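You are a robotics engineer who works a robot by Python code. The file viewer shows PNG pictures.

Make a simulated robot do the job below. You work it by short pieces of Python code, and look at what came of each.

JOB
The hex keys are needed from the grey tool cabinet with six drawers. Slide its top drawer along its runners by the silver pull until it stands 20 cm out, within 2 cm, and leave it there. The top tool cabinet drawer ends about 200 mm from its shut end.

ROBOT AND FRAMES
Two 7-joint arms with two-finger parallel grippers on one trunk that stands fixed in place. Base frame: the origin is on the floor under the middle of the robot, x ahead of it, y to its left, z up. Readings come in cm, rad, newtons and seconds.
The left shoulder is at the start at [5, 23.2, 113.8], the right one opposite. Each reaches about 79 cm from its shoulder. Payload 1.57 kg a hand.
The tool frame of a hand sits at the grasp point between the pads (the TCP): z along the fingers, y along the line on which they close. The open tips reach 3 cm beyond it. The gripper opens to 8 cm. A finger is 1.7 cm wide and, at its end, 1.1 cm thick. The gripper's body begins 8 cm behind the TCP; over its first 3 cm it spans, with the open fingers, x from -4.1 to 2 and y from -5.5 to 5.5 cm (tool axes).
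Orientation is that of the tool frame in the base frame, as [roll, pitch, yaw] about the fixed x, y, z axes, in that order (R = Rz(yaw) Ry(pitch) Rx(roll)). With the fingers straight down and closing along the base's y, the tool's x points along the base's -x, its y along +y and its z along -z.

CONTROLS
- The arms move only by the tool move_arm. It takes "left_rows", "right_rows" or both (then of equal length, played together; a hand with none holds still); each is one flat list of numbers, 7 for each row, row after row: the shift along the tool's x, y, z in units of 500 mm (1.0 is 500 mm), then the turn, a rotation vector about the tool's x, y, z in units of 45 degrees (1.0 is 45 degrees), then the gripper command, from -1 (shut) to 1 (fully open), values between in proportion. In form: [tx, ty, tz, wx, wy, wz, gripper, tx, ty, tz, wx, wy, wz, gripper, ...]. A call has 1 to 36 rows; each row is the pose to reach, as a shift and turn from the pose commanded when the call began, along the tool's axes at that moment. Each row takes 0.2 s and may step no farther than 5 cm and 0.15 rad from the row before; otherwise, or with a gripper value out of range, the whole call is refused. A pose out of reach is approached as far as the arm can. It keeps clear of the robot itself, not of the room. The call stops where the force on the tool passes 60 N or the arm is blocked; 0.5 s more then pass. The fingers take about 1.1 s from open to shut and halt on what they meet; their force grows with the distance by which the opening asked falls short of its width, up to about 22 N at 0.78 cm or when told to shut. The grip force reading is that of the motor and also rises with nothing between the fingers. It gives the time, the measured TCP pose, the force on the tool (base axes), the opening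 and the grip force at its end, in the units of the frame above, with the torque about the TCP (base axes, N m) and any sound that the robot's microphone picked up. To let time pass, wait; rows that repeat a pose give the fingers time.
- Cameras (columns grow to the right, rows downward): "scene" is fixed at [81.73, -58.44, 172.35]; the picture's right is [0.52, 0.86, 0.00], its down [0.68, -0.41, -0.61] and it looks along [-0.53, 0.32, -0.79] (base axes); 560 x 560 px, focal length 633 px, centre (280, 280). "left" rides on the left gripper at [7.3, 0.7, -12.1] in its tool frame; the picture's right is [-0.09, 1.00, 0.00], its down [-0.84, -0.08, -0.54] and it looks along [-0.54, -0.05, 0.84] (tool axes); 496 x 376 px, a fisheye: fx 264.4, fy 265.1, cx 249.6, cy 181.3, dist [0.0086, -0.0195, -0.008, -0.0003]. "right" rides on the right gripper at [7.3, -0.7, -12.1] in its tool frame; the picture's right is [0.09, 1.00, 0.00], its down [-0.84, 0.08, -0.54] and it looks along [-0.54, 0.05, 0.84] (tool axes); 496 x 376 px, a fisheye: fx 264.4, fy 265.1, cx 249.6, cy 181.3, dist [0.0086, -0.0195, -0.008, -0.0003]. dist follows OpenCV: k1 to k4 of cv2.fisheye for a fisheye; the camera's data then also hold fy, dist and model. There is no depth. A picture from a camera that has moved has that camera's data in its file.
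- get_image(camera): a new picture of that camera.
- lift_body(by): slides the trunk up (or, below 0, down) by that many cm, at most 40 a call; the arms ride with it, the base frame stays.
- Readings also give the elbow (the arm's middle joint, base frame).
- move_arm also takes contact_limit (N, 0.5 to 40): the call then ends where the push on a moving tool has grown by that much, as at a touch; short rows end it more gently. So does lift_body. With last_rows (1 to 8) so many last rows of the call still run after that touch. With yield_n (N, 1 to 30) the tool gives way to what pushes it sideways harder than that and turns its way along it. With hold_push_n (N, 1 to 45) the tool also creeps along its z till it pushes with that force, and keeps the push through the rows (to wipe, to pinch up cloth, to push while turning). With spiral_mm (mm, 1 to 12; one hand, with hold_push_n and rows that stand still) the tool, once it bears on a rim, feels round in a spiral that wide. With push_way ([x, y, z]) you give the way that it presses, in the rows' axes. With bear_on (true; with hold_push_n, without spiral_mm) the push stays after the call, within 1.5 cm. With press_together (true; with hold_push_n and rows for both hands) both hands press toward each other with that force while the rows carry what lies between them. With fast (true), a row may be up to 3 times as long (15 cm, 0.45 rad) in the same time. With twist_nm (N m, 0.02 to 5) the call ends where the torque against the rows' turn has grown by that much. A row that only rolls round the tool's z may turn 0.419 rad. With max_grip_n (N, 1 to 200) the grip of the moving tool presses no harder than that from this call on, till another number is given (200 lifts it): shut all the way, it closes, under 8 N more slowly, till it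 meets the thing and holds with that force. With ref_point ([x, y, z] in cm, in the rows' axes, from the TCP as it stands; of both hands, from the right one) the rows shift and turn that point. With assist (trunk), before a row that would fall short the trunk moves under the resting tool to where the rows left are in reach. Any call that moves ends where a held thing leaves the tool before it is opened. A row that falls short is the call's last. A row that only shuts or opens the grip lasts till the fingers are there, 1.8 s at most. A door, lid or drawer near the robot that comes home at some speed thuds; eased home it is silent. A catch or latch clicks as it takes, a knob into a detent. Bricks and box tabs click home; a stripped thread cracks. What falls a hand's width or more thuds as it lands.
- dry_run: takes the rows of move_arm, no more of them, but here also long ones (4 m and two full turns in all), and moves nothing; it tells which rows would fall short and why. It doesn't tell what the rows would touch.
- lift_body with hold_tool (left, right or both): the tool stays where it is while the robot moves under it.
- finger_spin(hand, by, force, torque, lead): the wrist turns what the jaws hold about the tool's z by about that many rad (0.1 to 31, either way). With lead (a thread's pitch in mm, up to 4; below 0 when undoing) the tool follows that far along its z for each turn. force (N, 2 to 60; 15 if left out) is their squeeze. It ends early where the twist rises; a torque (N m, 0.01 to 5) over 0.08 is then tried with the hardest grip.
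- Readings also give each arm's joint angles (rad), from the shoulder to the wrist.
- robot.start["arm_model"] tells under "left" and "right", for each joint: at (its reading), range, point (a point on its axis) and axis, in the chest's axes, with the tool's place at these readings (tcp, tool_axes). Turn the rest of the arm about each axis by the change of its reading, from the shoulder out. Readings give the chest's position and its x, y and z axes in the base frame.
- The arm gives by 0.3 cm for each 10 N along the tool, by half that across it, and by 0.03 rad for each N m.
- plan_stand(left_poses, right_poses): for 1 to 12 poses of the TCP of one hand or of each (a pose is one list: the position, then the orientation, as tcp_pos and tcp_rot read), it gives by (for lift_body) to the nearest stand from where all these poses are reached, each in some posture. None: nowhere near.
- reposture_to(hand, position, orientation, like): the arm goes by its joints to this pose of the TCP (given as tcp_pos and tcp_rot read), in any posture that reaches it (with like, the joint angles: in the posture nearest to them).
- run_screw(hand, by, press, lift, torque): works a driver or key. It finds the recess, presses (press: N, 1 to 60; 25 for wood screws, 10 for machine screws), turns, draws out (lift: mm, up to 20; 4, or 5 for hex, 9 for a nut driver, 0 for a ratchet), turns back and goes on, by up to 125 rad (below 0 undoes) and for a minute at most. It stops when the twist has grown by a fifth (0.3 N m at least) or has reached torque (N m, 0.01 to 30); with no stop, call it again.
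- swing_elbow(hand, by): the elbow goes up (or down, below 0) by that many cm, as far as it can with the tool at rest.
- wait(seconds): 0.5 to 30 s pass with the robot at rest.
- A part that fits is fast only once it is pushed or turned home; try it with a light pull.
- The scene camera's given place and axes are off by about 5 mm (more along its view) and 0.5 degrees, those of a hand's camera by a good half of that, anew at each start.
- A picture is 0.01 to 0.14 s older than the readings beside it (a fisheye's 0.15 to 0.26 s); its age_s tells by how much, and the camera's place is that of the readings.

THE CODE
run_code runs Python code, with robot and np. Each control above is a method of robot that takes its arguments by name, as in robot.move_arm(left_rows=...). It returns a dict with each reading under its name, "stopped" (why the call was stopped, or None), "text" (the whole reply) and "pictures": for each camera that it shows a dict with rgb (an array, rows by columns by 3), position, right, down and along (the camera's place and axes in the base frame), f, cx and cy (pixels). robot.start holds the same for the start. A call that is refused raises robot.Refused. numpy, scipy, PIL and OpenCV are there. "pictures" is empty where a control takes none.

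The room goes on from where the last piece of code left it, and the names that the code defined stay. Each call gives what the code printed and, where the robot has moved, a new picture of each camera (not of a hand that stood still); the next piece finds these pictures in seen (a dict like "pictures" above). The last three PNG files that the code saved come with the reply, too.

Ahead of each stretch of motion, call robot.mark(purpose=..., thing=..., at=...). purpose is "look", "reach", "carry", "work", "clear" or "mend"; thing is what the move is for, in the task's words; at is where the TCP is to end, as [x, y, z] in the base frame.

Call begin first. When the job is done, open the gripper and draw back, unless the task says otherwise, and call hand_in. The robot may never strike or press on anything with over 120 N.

Request:
begin()

```text
The code runs in /workdir/runs/start0.
time: 0.0
left_tcp_pos: [41.04, -0.41, 119.44]
left_tcp_rot: [3.141, 0.001, -3.14]
left_wrist_force: [0.3, -0.1, -0.3]
left_wrist_torque: [-0.01, 0.04, -0.01]
left_grip_width: 8.01
left_gripper_force: 0.0
left_joint angles: [2.04, 0.065, -1.299, 1.162, -1.223, 2.011, -1.897]
left_elbow: [31.19, 23.38, 127.37]
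right_tcp_pos: [31.69, -33.33, 113.24]
right_tcp_rot: [-3.141, 0.0, 3.14]
right_wrist_force: [-0.1, -0.6, 0.4]
right_wrist_torque: [-0.01, -0.02, 0.0]
right_grip_width: 8.0
right_gripper_force: 0.0
right_joint angles: [-0.094, 2.072, 0.55, 1.986, -0.932, 1.723, -2.506]
right_elbow: [7.98, -48.3, 128.58]
trunk travel left (down, up): [-30.7, 13.6]
chest position: [-0.01, 0.12, 113.73]
chest axes: [[1.0, 0.0, 0.0], [0.0, 1.0, 0.0], [0.0, 0.0, 1.0]]
at 0 s; pictures: scene, right, left
```

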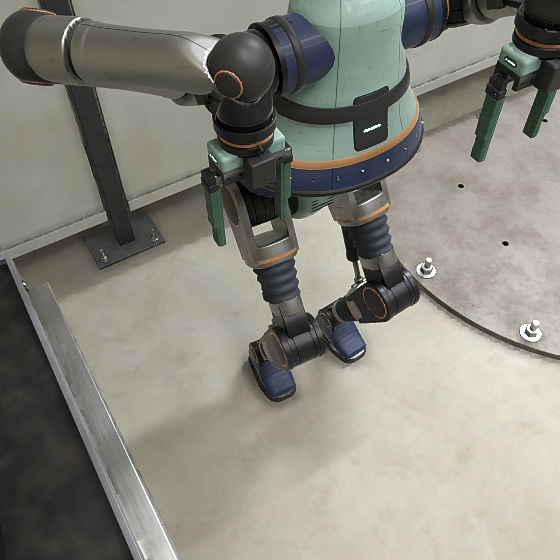

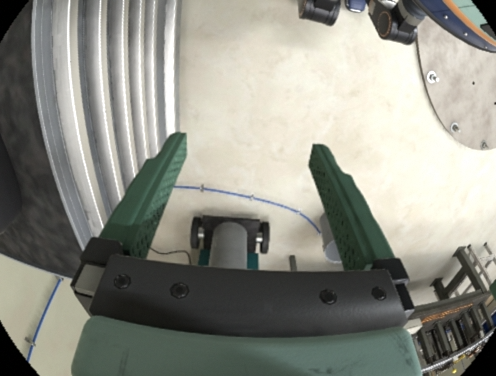

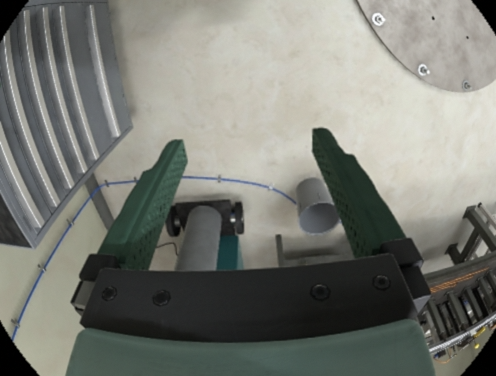

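```python
from PIL import Image
import cv2
S=robot.start
print(S.keys())
for k,p in S['pictures'].items():
    print(k,{a:b for a,b in p.items() if a!='rgb'})
    im=Image.fromarray(p['rgb']); im=im.resize((im.width*2+im.width//2,im.height*2+im.height//2),Image.LANCZOS); im.save(f'{k}0.png')
print(S['arm_model'])
```

```text
dict_keys(['stopped', 'text', 'time', 'left_tcp_pos', 'left_tcp_rot', 'left_wrist_force', 'left_wrist_torque', 'left_grip_width', 'left_gripper_force', 'left_joint angles', 'left_elbow', 'right_tcp_pos', 'right_tcp_rot', 'right_wrist_force', 'right_wrist_torque', 'right_grip_width', 'right_gripper_force', 'right_joint angles', 'right_elbow', 'trunk travel left (down, up)', 'chest position', 'chest axes', 'pictures', 'arm_model'])
scene {'position': array([ 81.73, -58.44, 172.35]), 'right': array([0.5164, 0.8563, 0.    ]), 'down': array([ 0.6763, -0.4079, -0.6134]), 'along': array([-0.5253,  0.3168, -0.7897]), 'f': 633.4, 'cx': 280.0, 'cy': 280.0, 'age_s': 0.071}
right {'position': array([ 24.27, -33.91, 125.33]), 'right': array([-8.93e-02,  9.96e-01, -9.00e-04]), 'down': array([0.8364, 0.0756, 0.5429]), 'along': array([ 0.5408,  0.0477, -0.8398]), 'f': 264.4, 'cx': 249.6, 'cy': 181.3, 'fy': 265.1, 'dist': array([ 0.0086, -0.0195, -0.008 , -0.0003]), 'model': 'fisheye', 'age_s': 0.262}
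left {'position': array([ 33.69,   0.23, 131.41]), 'right': array([9.070e-02, 9.959e-01, 4.000e-04]), 'down': array([ 0.8375, -0.0765,  0.541 ]), 'along': array([ 0.5388, -0.0487, -0.841 ]), 'f': 264.4, 'cx': 249.6, 'cy': 181.3, 'fy': 265.1, 'dist': array([ 0.0086, -0.0195, -0.008 , -0.0003]), 'model': 'fisheye', 'age_s': 0.19}
{'left': {'at': [2.04012, 0.06388, -1.29818, 1.16187, -1.2233, 2.00992, -1.8977], 'range': [[-1.15192, 2.96706], [-0.40143, 2.56563], [-2.56563, 2.56563], [0.03491, 2.51327], [-2.86234, 2.86234], [-2.00713, 2.00713], [-3.00197, 3.00197]], 'point': [[5.0, 16.77, 0.0], [5.0, 23.21, 0.0], [12.86, 23.77, 3.99], [31.08, 23.17, 13.83], [35.43, 16.24, 18.32], [41.1, -0.36, 26.57], [41.1, -0.36, 21.07]], 'axis': [[0.0, -1.0, 0.0], [-0.4523, 0.0, 0.8919], [-0.89, -0.0639, -0.4514], [0.4509, -0.2687, -0.8511], [-0.2925, 0.8565, -0.4253], [0.9464, 0.3229, -0.0006], [0.0005, 0.0004, 1.0]], 'slides': [False, False, False, False, False, False, False], 'tcp': [41.09, -0.37, 5.57], 'tool_axes': [[-1.0, -0.0018, 0.0005], [-0.0018, 1.0, -0.0004], [-0.0005, -0.0004, -1.0]]}, 'right': {'at': [-0.09372, 2.07205, 0.55065, 1.98618, -0.93218, 1.72299, -2.50612], 'range': [[-1.15192, 2.96706], [-0.40143, 2.56563], [-2.56563, 2.56563], [0.03491, 2.51327], [-2.86234, 2.86234], [-2.00713, 2.00713], [-3.00197, 3.00197]], 'point': [[5.0, -16.77, 0.0], [5.0, -23.21, 0.0], [5.4, -30.96, 4.23], [8.11, -48.53, 14.84], [16.18, -44.61, 17.41], [31.64, -33.29, 20.35], [31.64, -33.29, 14.85]], 'axis': [[0.0, -1.0, 0.0], [-0.9956, 0.0, 0.0936], [0.045, -0.877, 0.4784], [-0.451, 0.4095, 0.793], [0.7974, 0.584, 0.1519], [-0.5907, 0.8069, -0.001], [0.0009, -0.0006, -1.0]], 'slides': [False, False, False, False, False, False, False], 'tcp': [31.65, -33.3, -0.65], 'tool_axes': [[-1.0, 0.0035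, -0.0009], [0.0035, 1.0, -0.0006], [0.0009, -0.0006, -1.0]]}}
at 0 s; pictures: scene0.png, right0.png, left0.png
```

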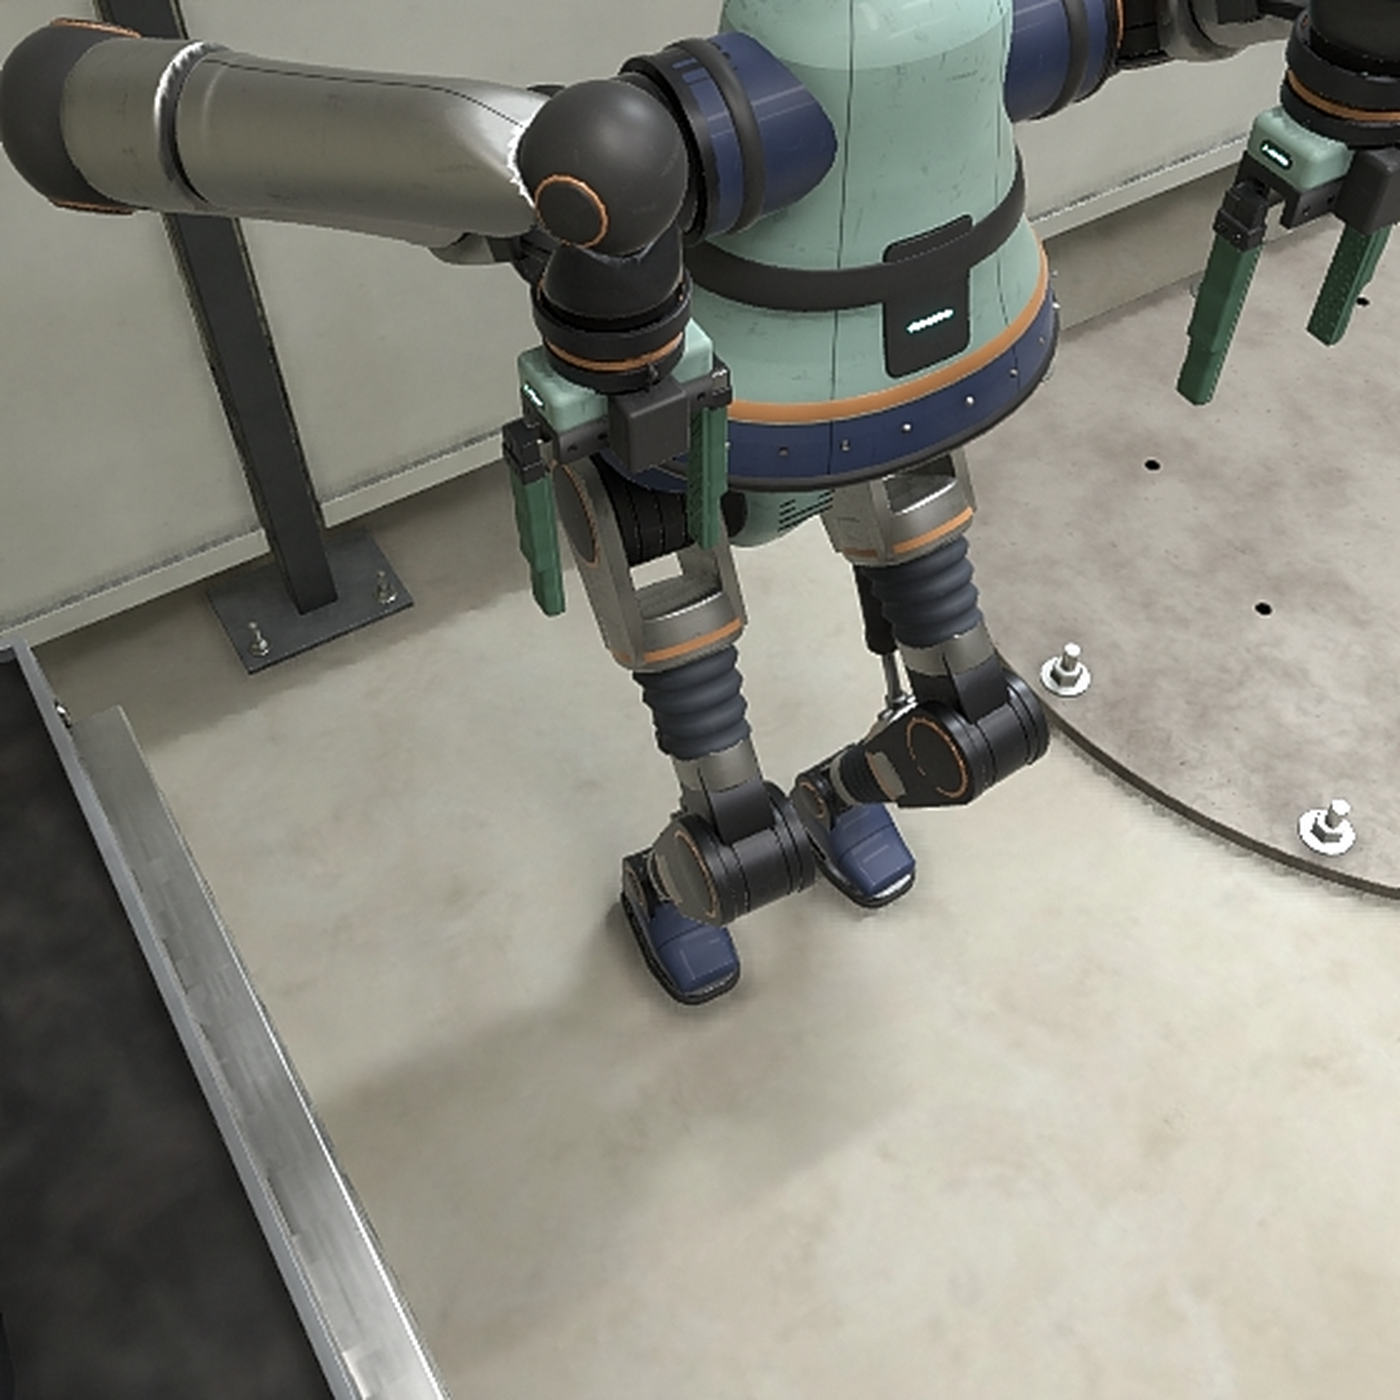

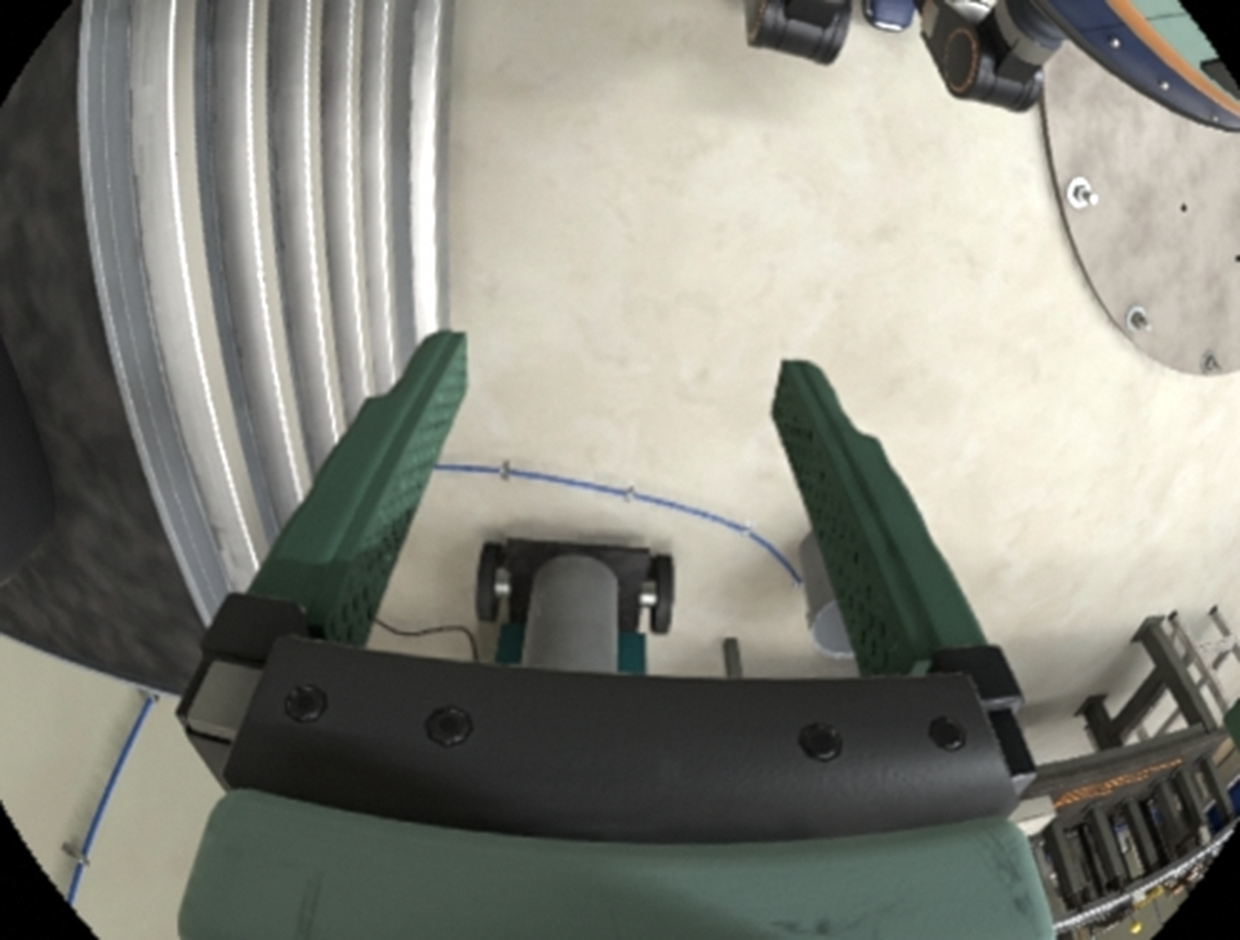

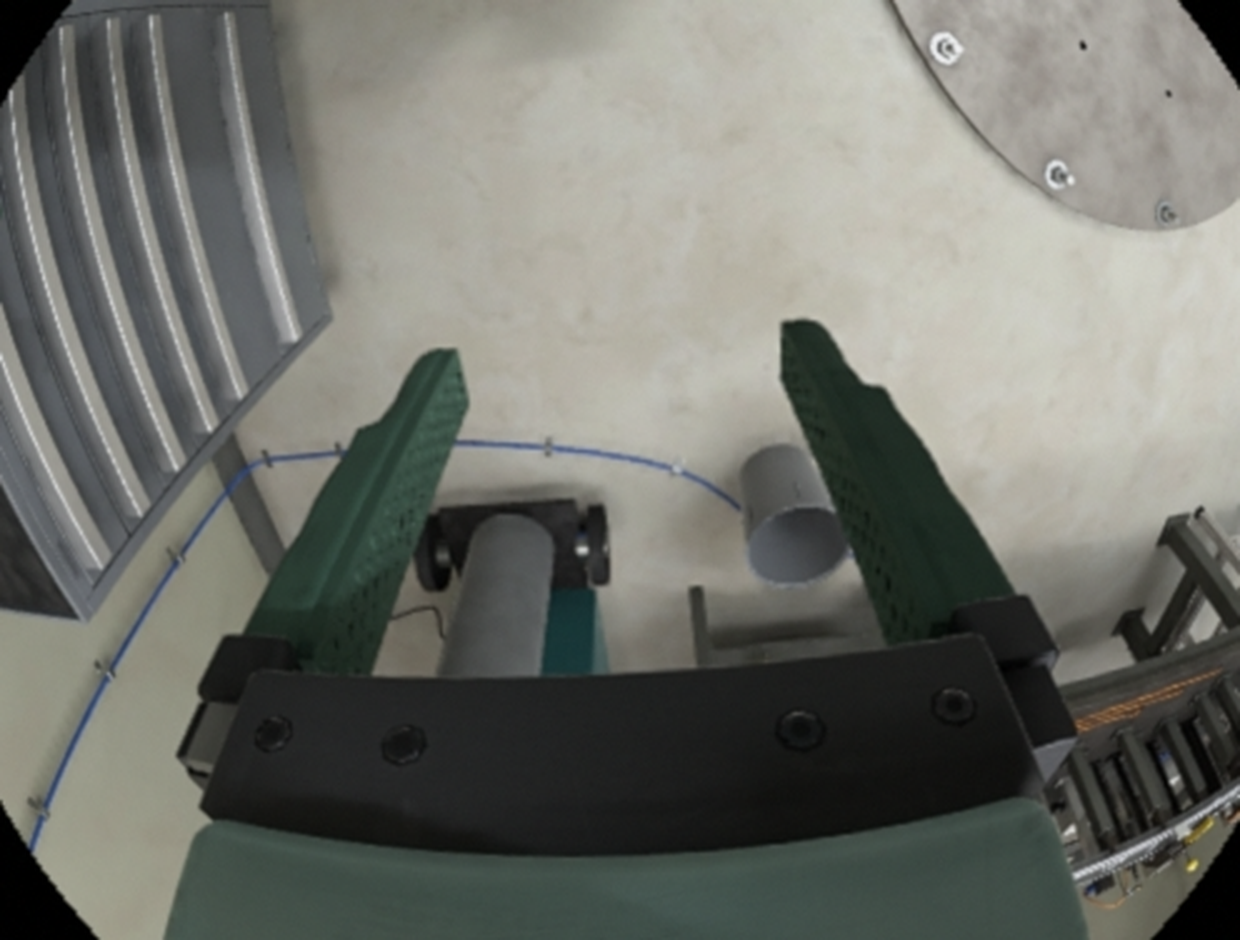

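```python
from scipy.spatial.transform import Rotation as Rot
def ray(p,u,v):
    if p.get('model')=='fisheye':
        K=np.array([[p['f'],0,p['cx']],[0,p['fy'],p['cy']],[0,0,1]])
        a=(u-p['cx'])/p['f']; b=(v-p['cy'])/p['fy']; td=np.hypot(a,b)
        t=td; k=p['dist']
        for i in range(50):
            f=t*(1+k[0]*t**2+k[1]*t**4+k[2]*t**6+k[3]*t**8)-td
            df=1+3*k[0]*t**2+5*k[1]*t**4+7*k[2]*t**6+9*k[3]*t**8
            t-=f/df
        d=np.array([a/td*np.sin(t),b/td*np.sin(t),np.cos(t)])
    else:
        d=np.array([(u-p['cx'])/p['f'],(v-p['cy'])/p['f'],1.])
    d=d[0]*p['right']+d[1]*p['down']+d[2]*p['along']
    return d/np.linalg.norm(d)
def proj(p,X):
    X=np.asarray(X,float)-p['position']
    x=X@p['right'];y=X@p['down'];z=X@p['along']
    if p.get('model')=='fisheye':
        r=np.hypot(x,y)+1e-9;t=np.arctan2(r,z);k=p['dist']
        td=t*(1+k[0]*t**2+k[1]*t**4+k[2]*t**6+k[3]*t**8)
        td=np.where(t>1.4,10,td)
        return np.stack([p['cx']+p['f']*td*x/r,p['cy']+p['fy']*td*y/r],-1)
    return np.stack([p['cx']+p['f']*x/z,p['cy']+p['f']*y/z],-1)
def crop(p,box,s,name):
    im=Image.fromarray(p['rgb']).crop(box); im=im.resize((im.width*s,im.height*s),Image.BICUBIC); im.save(name)
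P=S['pictures']
crop(P['scene'],(0,240,120,400),8,'a.png')
crop(P['right'],(0,0,160,280),5,'b.png')
crop(P['left'],(0,80,140,260),7,'c.png')
```

```text
at 0 s; pictures: a.png, b.png, c.png
```

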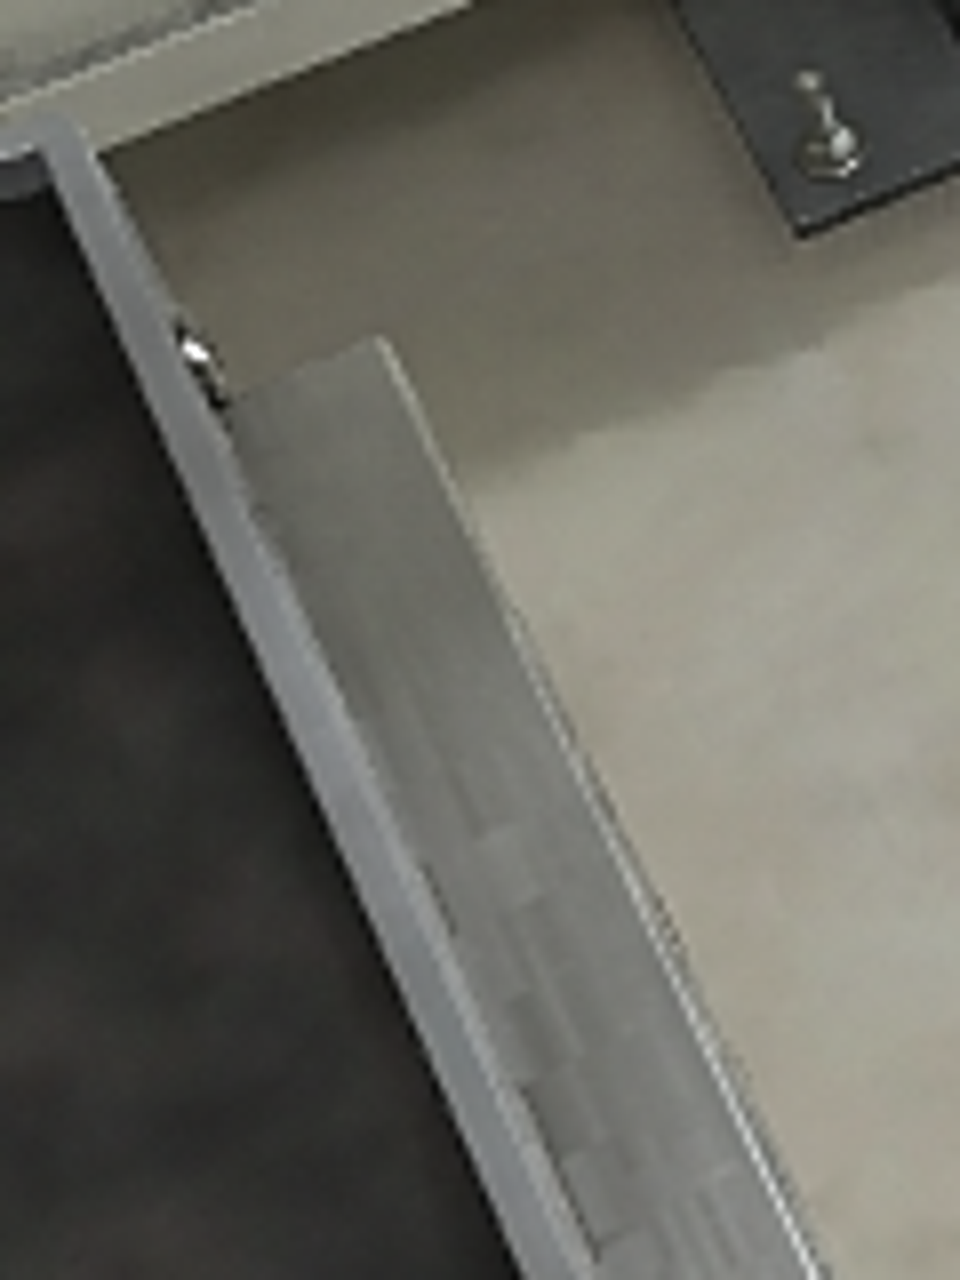

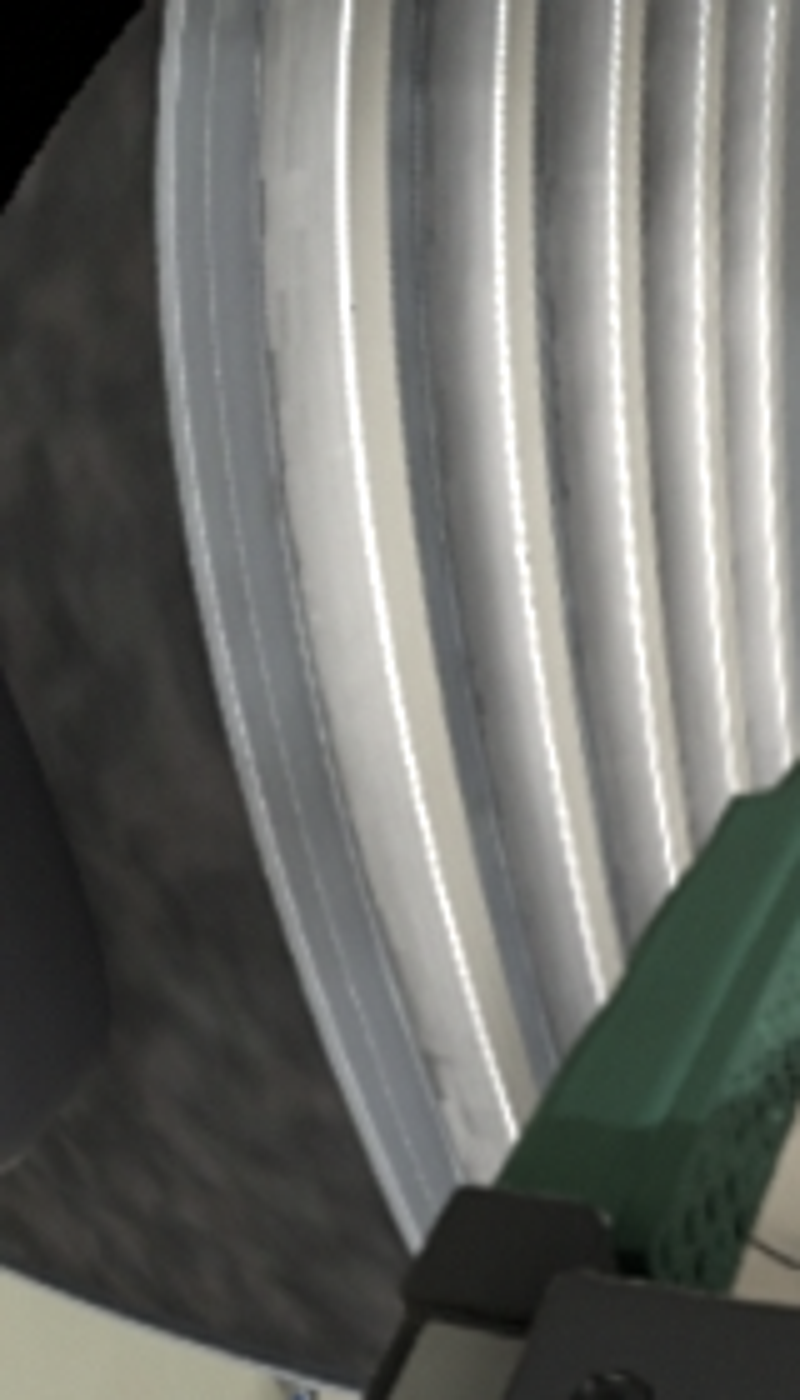

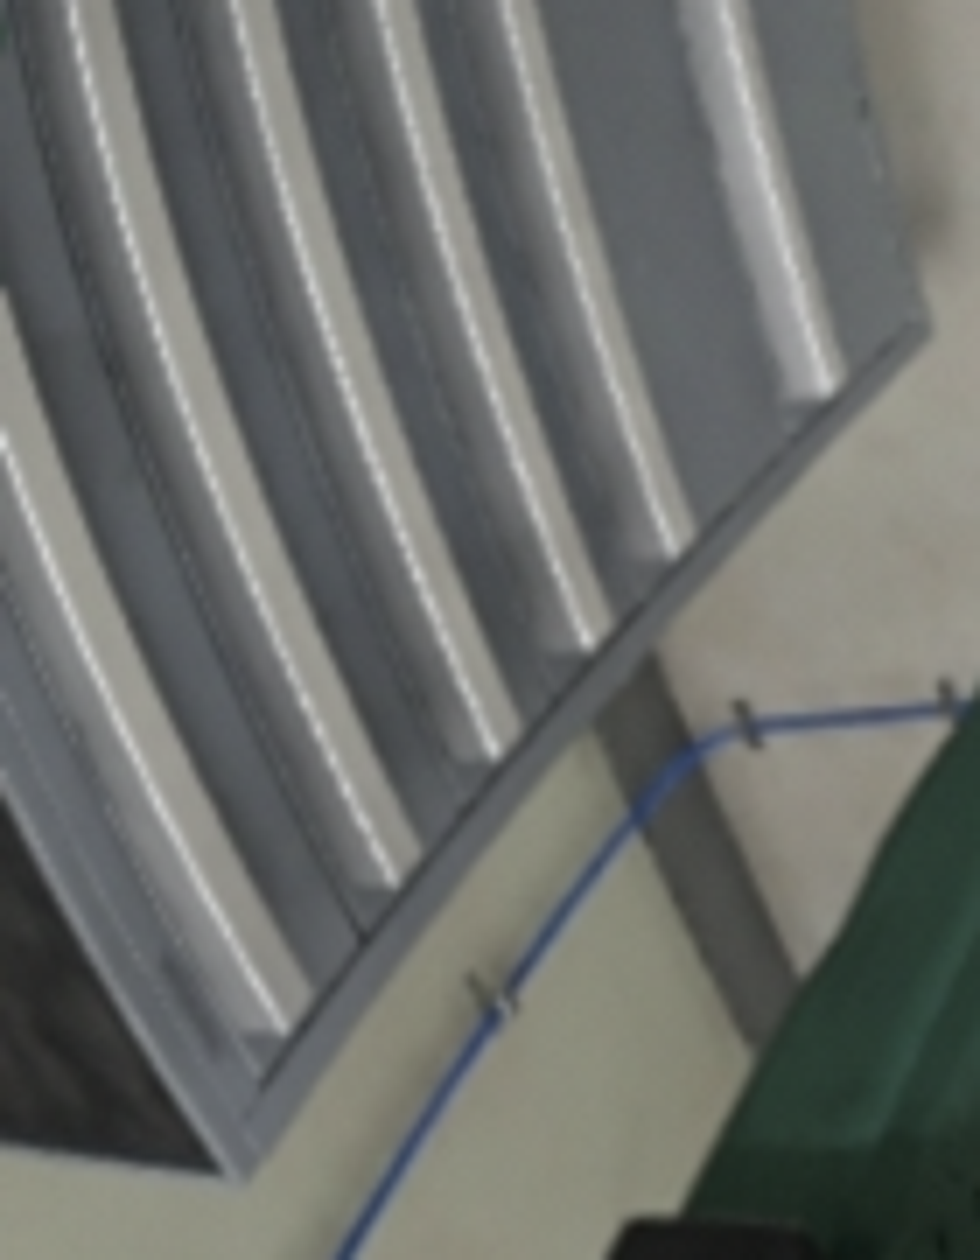

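```python
def plane(p,pts):
    R=np.array([ray(p,*q) for q in pts]); u,s,vt=np.linalg.svd(R); n=vt[-1]
    return n,n@p['position'],np.abs(R@n).max()
def cv_(box,s,pts): return [(box[0]+(a+.5)/s-.5,box[1]+(b+.5)/s-.5) for a,b in pts]
A=lambda pts:cv_((0,240),8,pts); B=lambda pts:cv_((0,0),5,pts); C=lambda pts:cv_((0,80),7,pts); F=lambda pts:cv_((0,0),2.5,pts)
def line(pl,xs=(0,30,60)):
    out=[]
    for x in xs:
        M=np.array([n[1:] for n,d,e in pl]); b=np.array([d-n[0]*x for n,d,e in pl])
        yz=np.linalg.lstsq(M,b,rcond=None)[0]; out.append([x,*yz.round(2),*(M@yz-b).round(2)])
    return np.array(out)
hs=plane(P['scene'],A([(383,342),(570,750),(815,1270)])+F([(380,1255),(440,1390)]))
hr=plane(P['right'],B([(346,10),(341,200),(354,430),(387,650),(440,900),(513,1130)]))
hl=plane(P['left'],C([(3,440),(75,630),(180,850),(288,1030)]))
print(hs,hr,hl); print(line([hs,hr,hl]))
ts=plane(P['scene'],A([(72,122),(270,540),(590,1255)]))
tr=plane(P['right'],B([(177,20),(172,220),(195,500),(250,780),(330,1020),(425,1240)]))
tl=plane(P['left'],C([(3,760),(130,990),(243,1170)]))
print(ts,tr,tl); print(line([ts,tr,tl]))
br=plane(P['right'],B([(389,10),(388,200),(402,450),(445,720),(490,910),(535,1060)]))
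bl=plane(P['left'],C([(3,290),(100,570),(200,790),(310,990)]))
print(br,bl);print(line([br,bl]))
rr=plane(P['right'],B([(262,10),(264,250),(290,530),(335,770),(395,960),(455,1150)]))
print(line([rr,ts]))
```

```text
(array([ 0.00246479,  0.99999552, -0.00169974]), np.float64(-58.53123976202821), np.float64(0.0012205968423788624)) (array([-3.88773488e-04,  7.91679060e-01, -6.10937080e-01]), np.float64(-103.42401664093452), np.float64(0.0017296272381454464)) (array([-0.00669859,  0.54620947, -0.83762184]), np.float64(-110.17193316225513), np.float64(0.001464258314578842))
[[ 0.000e+00 -5.840e+01  9.351e+01 -3.000e-02  7.000e-02 -5.000e-02]
 [ 3.000e+01 -5.850e+01  9.326e+01 -5.000e-02  1.300e-01 -9.000e-02]
 [ 6.000e+01 -5.860e+01  9.301e+01 -8.000e-02  1.900e-01 -1.400e-01]]
(array([ 0.00617394, -0.9992798 ,  0.03744023]), np.float64(65.35533132015854), np.float64(0.0006998506173780312)) (array([-0.00689743,  0.70600227, -0.70817598]), np.float64(-112.86363359192126), np.float64(0.003723759862898)) (array([ 0.01020933, -0.48536702,  0.8742509 ]), np.float64(115.11762813564901), np.float64(0.000803029585218937))
[[ 0.000e+00 -6.180e+01  9.752e+01  5.000e-02  1.700e-01  1.400e-01]
 [ 3.000e+01 -6.164e+01  9.731e+01  7.000e-02  2.300e-01  1.800e-01]
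 [ 6.000e+01 -6.148e+01  9.710e+01  9.000e-02  2.800e-01  2.200e-01]]
(array([-0.00897337,  0.81174057, -0.58394924]), np.float64(-100.93026521464101), np.float64(0.0019115468060678022)) (array([-0.00126578,  0.56897394, -0.82235458]), np.float64(-107.97739506835975), np.float64(0.0005864483107467276))
[[  0.   -59.49  90.14   0.    -0.  ]
 [ 30.   -58.9   90.51   0.     0.  ]
 [ 60.   -58.3   90.87   0.     0.  ]]
[[  0.   -61.9   93.53   0.     0.  ]
 [ 30.   -61.72  93.46  -0.     0.  ]
 [ 60.   -61.53  93.38  -0.     0.  ]]
at 0 s; pictures: none, as the robot has not moved
```

```python
np.set_printoptions(suppress=True,precision=3,linewidth=160)
def hit(p,uv,ax,val):
    d=ray(p,*uv); t=(val-p['position'][ax])/d[ax]; return p['position']+t*d
print('scene end',hit(P['scene'],A([(383,340)])[0],2,93.3), hit(P['scene'],A([(225,405)])[0],2,93.3),hit(P['scene'],A([(68,115)])[0],2,97.3), hit(P['scene'],A([(197,352)])[0],2,96))
for q in [(288,1032),(395,885),(497,757),(590,648),(675,555),(830,395)]:
    print('left ends',hit(P['left'],C([q])[0],1,-58.5))
for q in [(341,200),(498,200),(612,200),(698,200),(765,200)]:
    print('right',hit(P['right'],B([q])[0],1,-58.5))
for q in [(388,200),(533,200),(640,200),(720,200)]:
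    print('right low',hit(P['right'],B([q])[0],1,-58.5))
for q in [(172,200),(209,200),(262,200),(416,200),(430,200)]:
    print('right face',hit(P['right'],B([q])[0],1,-61.7))
for q in [(243,1180),(260,1085),(365,938),(930,325)]:
    print('left face',hit(P['left'],C([q])[0],1,-61.7))
def ortho(p,y,xr,zr,s):
    xs=np.arange(xr[1],xr[0],-1/s); zs=np.arange(zr[1],zr[0],-1/s)
    X,Z=np.meshgrid(xs,zs); uv=proj(p,np.stack([X,np.full_like(X,y),Z],-1)).astype(np.float32)
    return cv2.remap(p['rgb'],uv[...,0],uv[...,1],cv2.INTER_CUBIC)
Image.fromarray(ortho(P['left'],-58.5,(-10,110),(0,110),9)).save('a.png')
Image.fromarray(ortho(P['right'],-58.5,(-10,110),(0,110),9)).save('b.png')
```

```text
scene end [ 10.568 -58.333  93.3  ] [ 10.534 -61.491  93.3  ] [  5.662 -61.783  97.3  ] [ 11.454 -61.456  96.   ]
left ends [ 67.719 -58.5    92.777]
left ends [ 67.548 -58.5    83.728]
left ends [ 67.427 -58.5    74.54 ]
left ends [ 67.33  -58.5    65.378]
left ends [ 67.304 -58.5    56.128]
left ends [ 67.219 -58.5    35.951]
right [ 24.44 -58.5   93.44]
right [ 25.449 -58.5    84.428]
right [ 26.243 -58.5    75.484]
right [ 26.917 -58.5    66.498]
right [ 27.52  -58.5    57.414]
right low [ 24.738 -58.5    91.034]
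right low [ 25.684 -58.5    81.957]
right low [ 26.453 -58.5    72.82 ]
right low [ 27.106 -58.5    63.758]
right face [ 23.232 -61.7    97.518]
right face [ 23.509 -61.7    95.88 ]
right face [ 23.896 -61.7    93.391]
right face [ 25.    -61.7    84.831]
right face [ 25.102 -61.7    83.924]
left face [ 71.84  -61.7    96.917]
left face [ 69.958 -61.7    93.448]
left face [ 69.855 -61.7    84.229]
left face [ 70.649 -61.7    14.651]
at 0 s; pictures: a.png, b.png
```

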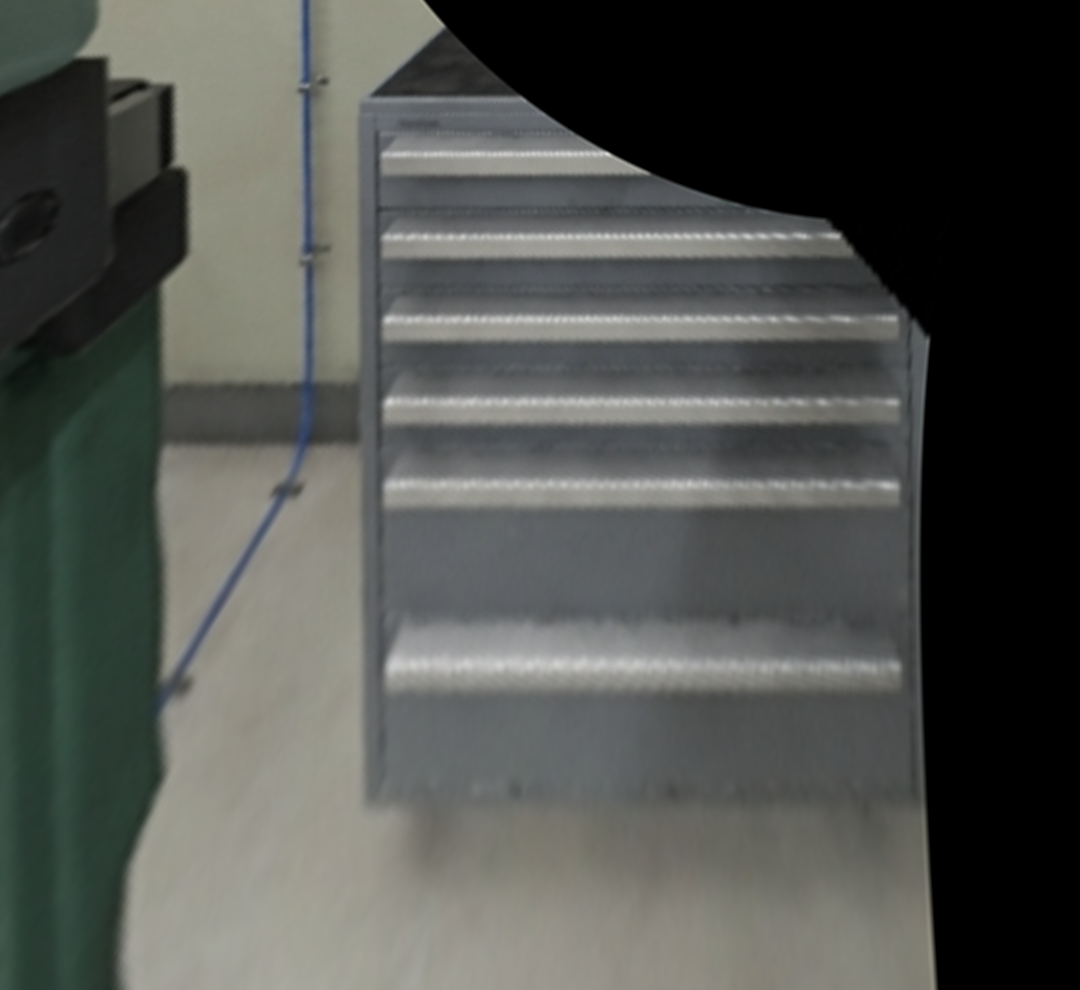

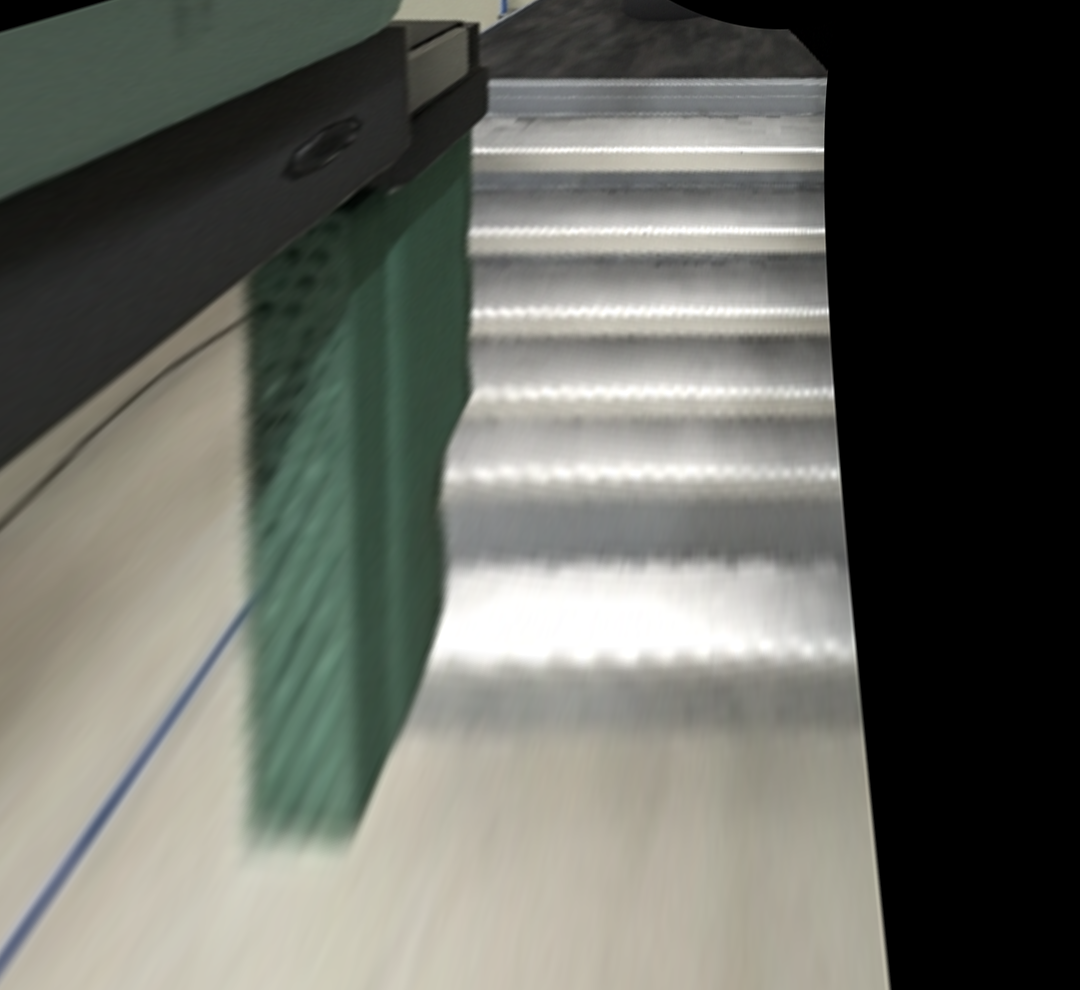

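```python
def Rof(r,h='right'): return Rot.from_euler('xyz',r[h+'_tcp_rot'])
def Rg(yaw,tilt=0):
    base=Rot.from_matrix(np.array([[-1,0,0],[0,0,-1],[0,-1,0]]).T)
    return Rot.from_euler('z',yaw,degrees=True)*Rot.from_euler('x',tilt,degrees=True)*base
def rows(p0,R0,poses):
    out=[]
    for p,R,g in poses:
        out+=list(R0.inv().apply(np.array(p,float)-p0)/50)+list((R0.inv()*R).as_rotvec()/(np.pi/4))+[g]
    return [float(x) for x in out]
p0=np.array(S['right_tcp_pos']);R0=Rof(S)
for yaw in (0,15,25,35):
    R=Rg(yaw)
    poses=[((37,-50,92.2),R,.4),((39,-58.2,92.2),R,.4),((39,-48,92.2),R,.4),((39,-38.2,92.2),R,.4),((38,-32,92.2),R,.4)]
    r=robot.dry_run(right_rows=rows(p0,R0,poses)); print(yaw,r['text']); 
print(r.keys())
```

```text
0 right hand would fall short: row 1, 2, 3, 4, 5 (row 1: joint 1, 2 at its end (1 is at the shoulder); short by 2.5 cm and 0.14 rad; another posture of the arm reaches the last pose; with assist the robot looks for a place from which the rows are in reach)
15 right hand would fall short: row 1, 2, 3, 4, 5 (row 1: joint 1, 2 at its end (1 is at the shoulder); short by 1.7 cm and 0.105 rad; another posture of the arm reaches the last pose; with assist the robot looks for a place from which the rows are in reach)
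25 right hand would fall short: row 1, 2, 3, 4, 5 (row 1: joint 1, 2 at its end (1 is at the shoulder); short by 1.4 cm and 0.087 rad; another posture of the arm reaches the last pose; with assist the robot looks for a place from which the rows are in reach)
35 right hand would fall short: row 1, 2, 3, 4, 5 (row 1: joint 1 at its end (1 is at the shoulder); short by 1.1 cm and 0.07 rad; another posture of the arm reaches the last pose; with assist the robot looks for a place from which the rows are in reach)
dict_keys(['stopped', 'text', 'right hand would fall short', 'pictures'])
at 0 s; pictures: scene
```

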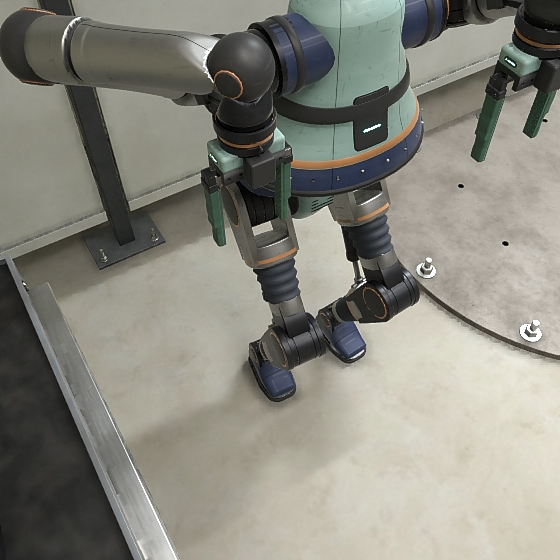

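```python
from scipy.optimize import least_squares
M=S['arm_model']['right']; at=np.array(M['at']); rng=np.array(M['range']); pts=np.array(M['point']); axs=np.array(M['axis']); axs/=np.linalg.norm(axs,axis=1)[:,None]
chest=np.array(S['chest position'])
def fk(q,ch=chest):
    R=np.eye(3);t=np.zeros(3);J=[]
    for i in range(7):
        J.append(R@pts[i]+t+ch)
        Ri=Rot.from_rotvec(axs[i]*(q[i]-at[i])).as_matrix()
        t=t+R@(pts[i]-Ri@pts[i]);R=R@Ri
    return R@np.array(M['tcp'])+t+ch,Rot.from_matrix(R@np.array(M['tool_axes']).T),np.array(J)
def ik(p,R,q0,ch=chest,w=0.02):
    f=lambda q:(lambda a:np.r_[(a[0]-p)/10,(a[1]*R.inv()).as_rotvec()*2,w*(q-q0)])(fk(q,ch))
    s=least_squares(f,np.clip(q0,rng[:,0]+.011,rng[:,1]-.011),bounds=(rng[:,0]+.01,rng[:,1]-.01))
    return s.x,np.linalg.norm(s.fun[:6])
rs=np.random.RandomState(0)
for yaw in (0,20,30):
  for p in ((39,-58.2,92.2),(39,-38.2,92.2),(38,-32,92.2)):
    sol=[]
    for i in range(25):
        q,e=ik(np.array(p),Rg(yaw),rs.uniform(rng[:,0],rng[:,1]),w=0.002)
        if e<2e-3: sol.append(q)
    sol.sort(key=lambda q:(np.sign(q[5]),q[1]))
    print(yaw,p,len(sol))
    last=None
    for q in sol:
        if last is None or np.abs(q-last).max()>.35: print('   ',q.round(2),fk(q)[2][3].round(1)); last=q
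```

```text
0 (39, -58.2, 92.2) 16
    [ 1.42 -0.35  2.13  1.63  2.11 -0.62  1.3 ] [ 32.7 -14.5 108.4]
    [ 0.41 -0.2   0.74  1.63 -1.79 -0.84 -0.31] [ 17.9 -18.5  87.6]
    [ 1.69 -0.09  2.56  1.63  1.64 -0.98  1.46] [ 34.4 -21.5 115.6]
    [ 0.18  0.24  0.24  1.63 -1.32 -1.35 -0.29] [ 11.9 -30.4  86. ]
    [ 0.27  0.88 -0.48  1.63 -0.64 -1.91  0.08] [ 11.8 -45.3  95.5]
    [0.27 0.   0.48 1.63 1.6  1.09 2.81] [ 14.5 -24.1  85.8]
    [ 0.15  0.58 -0.09  1.63  2.15  1.68  2.99] [ 10.6 -39.1  89.6]
    [ 0.33  0.95 -0.61  1.63  2.6   1.96 -2.99] [ 12.4 -46.4  97.2]
    [ 1.59  1.01 -2.39  1.63 -2.7   2.   -2.24] [ 21.8 -47.3 112.6]
0 (39, -38.2, 92.2) 12
    [ 0.16 -0.39  0.16  1.73 -1.94 -1.37 -0.25] [ 11.4 -12.1  87.1]
    [ 0.18  0.06 -0.25  1.73 -1.55 -1.83 -0.33] [ 12.3 -24.4  85.2]
    [ 0.16 -0.39  0.16  1.73  1.2   1.37  2.89] [ 11.4 -12.1  87.1]
    [ 0.24  0.22 -0.4   1.73  1.74  2.    2.83] [ 13.6 -28.7  86. ]
0 (38, -32, 92.2) 10
    [ 0.11 -0.39 -0.05  1.7  -1.97 -1.57 -0.25] [  9.9 -11.8  86.9]
    [ 0.21  0.02 -0.43  1.7  -1.61 -2.   -0.35] [ 12.9 -22.9  85.3]
    [ 0.12 -0.27 -0.16  1.7   1.28  1.68  2.85] [ 10.4 -14.8  85.9]
20 (39, -58.2, 92.2) 16
    [ 0.46 -0.39  1.07  1.87 -1.18 -0.19 -0.99] [ 18.3 -13.5  89.2]
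    [ 0.16 -0.15  0.69  1.87 -1.25 -0.56 -0.63] [ 11.2 -20.   85.1]
    [ 1.7  -0.05  2.56  1.87  1.05 -1.1   1.96] [ 34.4 -22.8 115.9]
    [-0.15  0.61  0.09  1.87 -0.91 -1.32 -0.15] [  3.4 -40.   89.6]
    [ 0.33  1.28 -0.91  1.87 -0.37 -1.78  0.44] [  9.4 -50.9 104.8]
    [ 1.21  1.32 -1.93  1.87 -0.15 -1.84  0.67] [ 13.2 -51.2 109.8]
    [ 0.46 -0.39  1.07  1.87  1.96  0.2   2.15] [ 18.3 -13.5  89.2]
    [ 1.44 -0.32  2.22  1.87 -1.95  0.75 -0.98] [ 33.  -15.3 108.9]
    [-0.04  0.19  0.39  1.87  2.02  0.94  2.73] [  5.8 -29.3  84.9]
    [-0.1   1.02 -0.27  1.87  2.5   1.62 -2.99] [  5.4 -47.8  97.6]
20 (39, -38.2, 92.2) 15
    [-0.09 -0.39  0.11  2.   -1.78 -0.99 -0.33] [  4.6 -12.1  86.4]
    [ 0.16  0.55 -0.64  2.   -1.11 -1.98 -0.21] [ 10.7 -37.4  88.5]
    [-0.09 -0.39  0.1   2.    1.36  0.99  2.82] [  4.6 -12.   86.4]
20 (38, -32, 92.2) 10
    [-0.15 -0.39 -0.12  1.97 -1.88 -1.18 -0.28] [  2.8 -11.6  86.6]
    [-0.01  0.1  -0.46  1.97 -1.53 -1.7  -0.35] [  6.5 -25.   84.3]
    [-0.15 -0.39 -0.12  1.97  1.26  1.19  2.86] [  2.8 -11.6  86.6]
30 (39, -58.2, 92.2) 18
    [ 1.2  -0.39  1.97  1.94  0.95 -0.74  2.62] [ 30.7 -13.6 102.8]
    [ 0.46 -0.39  1.17  1.94  0.27 -0.25 -2.41] [ 18.2 -13.6  89.1]
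    [ 1.2  -0.39  1.97  1.94  0.95 -0.74  2.62] [ 30.7 -13.6 102.8]
    [ 0.46 -0.39  1.17  1.94  0.26 -0.25 -2.39] [ 18.1 -13.6  89. ]
    [ 0.01 -0.04  0.66  1.94 -0.9  -0.51 -0.78] [  7.  -23.   84.3]
    [ 1.7   0.03  2.56  1.94  0.78 -1.27  2.11] [ 34.3 -25.2 115.9]
    [-0.15  0.22  0.44  1.94 -0.95 -0.77 -0.46] [  2.5 -30.5  85.3]
    [ 1.49  1.4  -2.3   1.94 -0.26 -1.7   0.74] [ 11.5 -51.8 111.9]
    [ 1.03  1.43 -1.79  1.94 -0.32 -1.67  0.66] [  9.9 -52.  110.3]
    [ 0.31 -0.31  1.    1.94  2.85  0.25  1.42] [ 14.7 -15.6  86.9]
    [ 0.21 -0.25  0.89  1.94  2.55  0.31  1.82] [ 12.2 -17.4  85.7]
    [ 1.65 -0.04  2.49  1.94 -2.32  1.2  -0.96] [ 34.5 -23.1 114.4]
    [-0.01 -0.01  0.63  1.94  2.22  0.54  2.41] [  6.3 -23.9  84.3]
    [ 1.7   0.03  2.56  1.94 -2.36  1.27 -1.03] [ 34.3 -25.2 115.9]
    [-0.19  0.31  0.39  1.94  2.2   0.85  2.76] [  1.5 -32.8  86.1]
30 (39, -38.2, 92.2) 9
    [-0.21 -0.13 -0.03  2.11 -1.51 -1.04 -0.39] [  0.9 -19.2  84.8]
    [ 0.21  0.77 -0.83  2.11 -0.93 -2.   -0.06] [ 10.9 -42.5  92.3]
    [-0.21 -0.22  0.02  2.11  1.59  0.95  2.75] [  1.  -16.8  85.2]
    [ 0.07  0.65 -0.65  2.11  2.09  1.86  2.99] [  8.3 -40.1  89.8]
30 (38, -32, 92.2) 10
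    [-0.28 -0.39 -0.11  2.09 -1.82 -0.96 -0.3 ] [ -0.5 -11.7  87.1]
    [-0.18  0.02 -0.35  2.09 -1.55 -1.39 -0.35] [  1.6 -22.9  84.4]
    [ 0.16  0.52 -0.83  2.09 -1.19 -2.   -0.23] [ 10.6 -36.4  88. ]
    [-0.28 -0.39 -0.11  2.09  1.33  0.96  2.84] [ -0.5 -11.7  87.1]
at 0 s; pictures: none, as the robot has not moved
```

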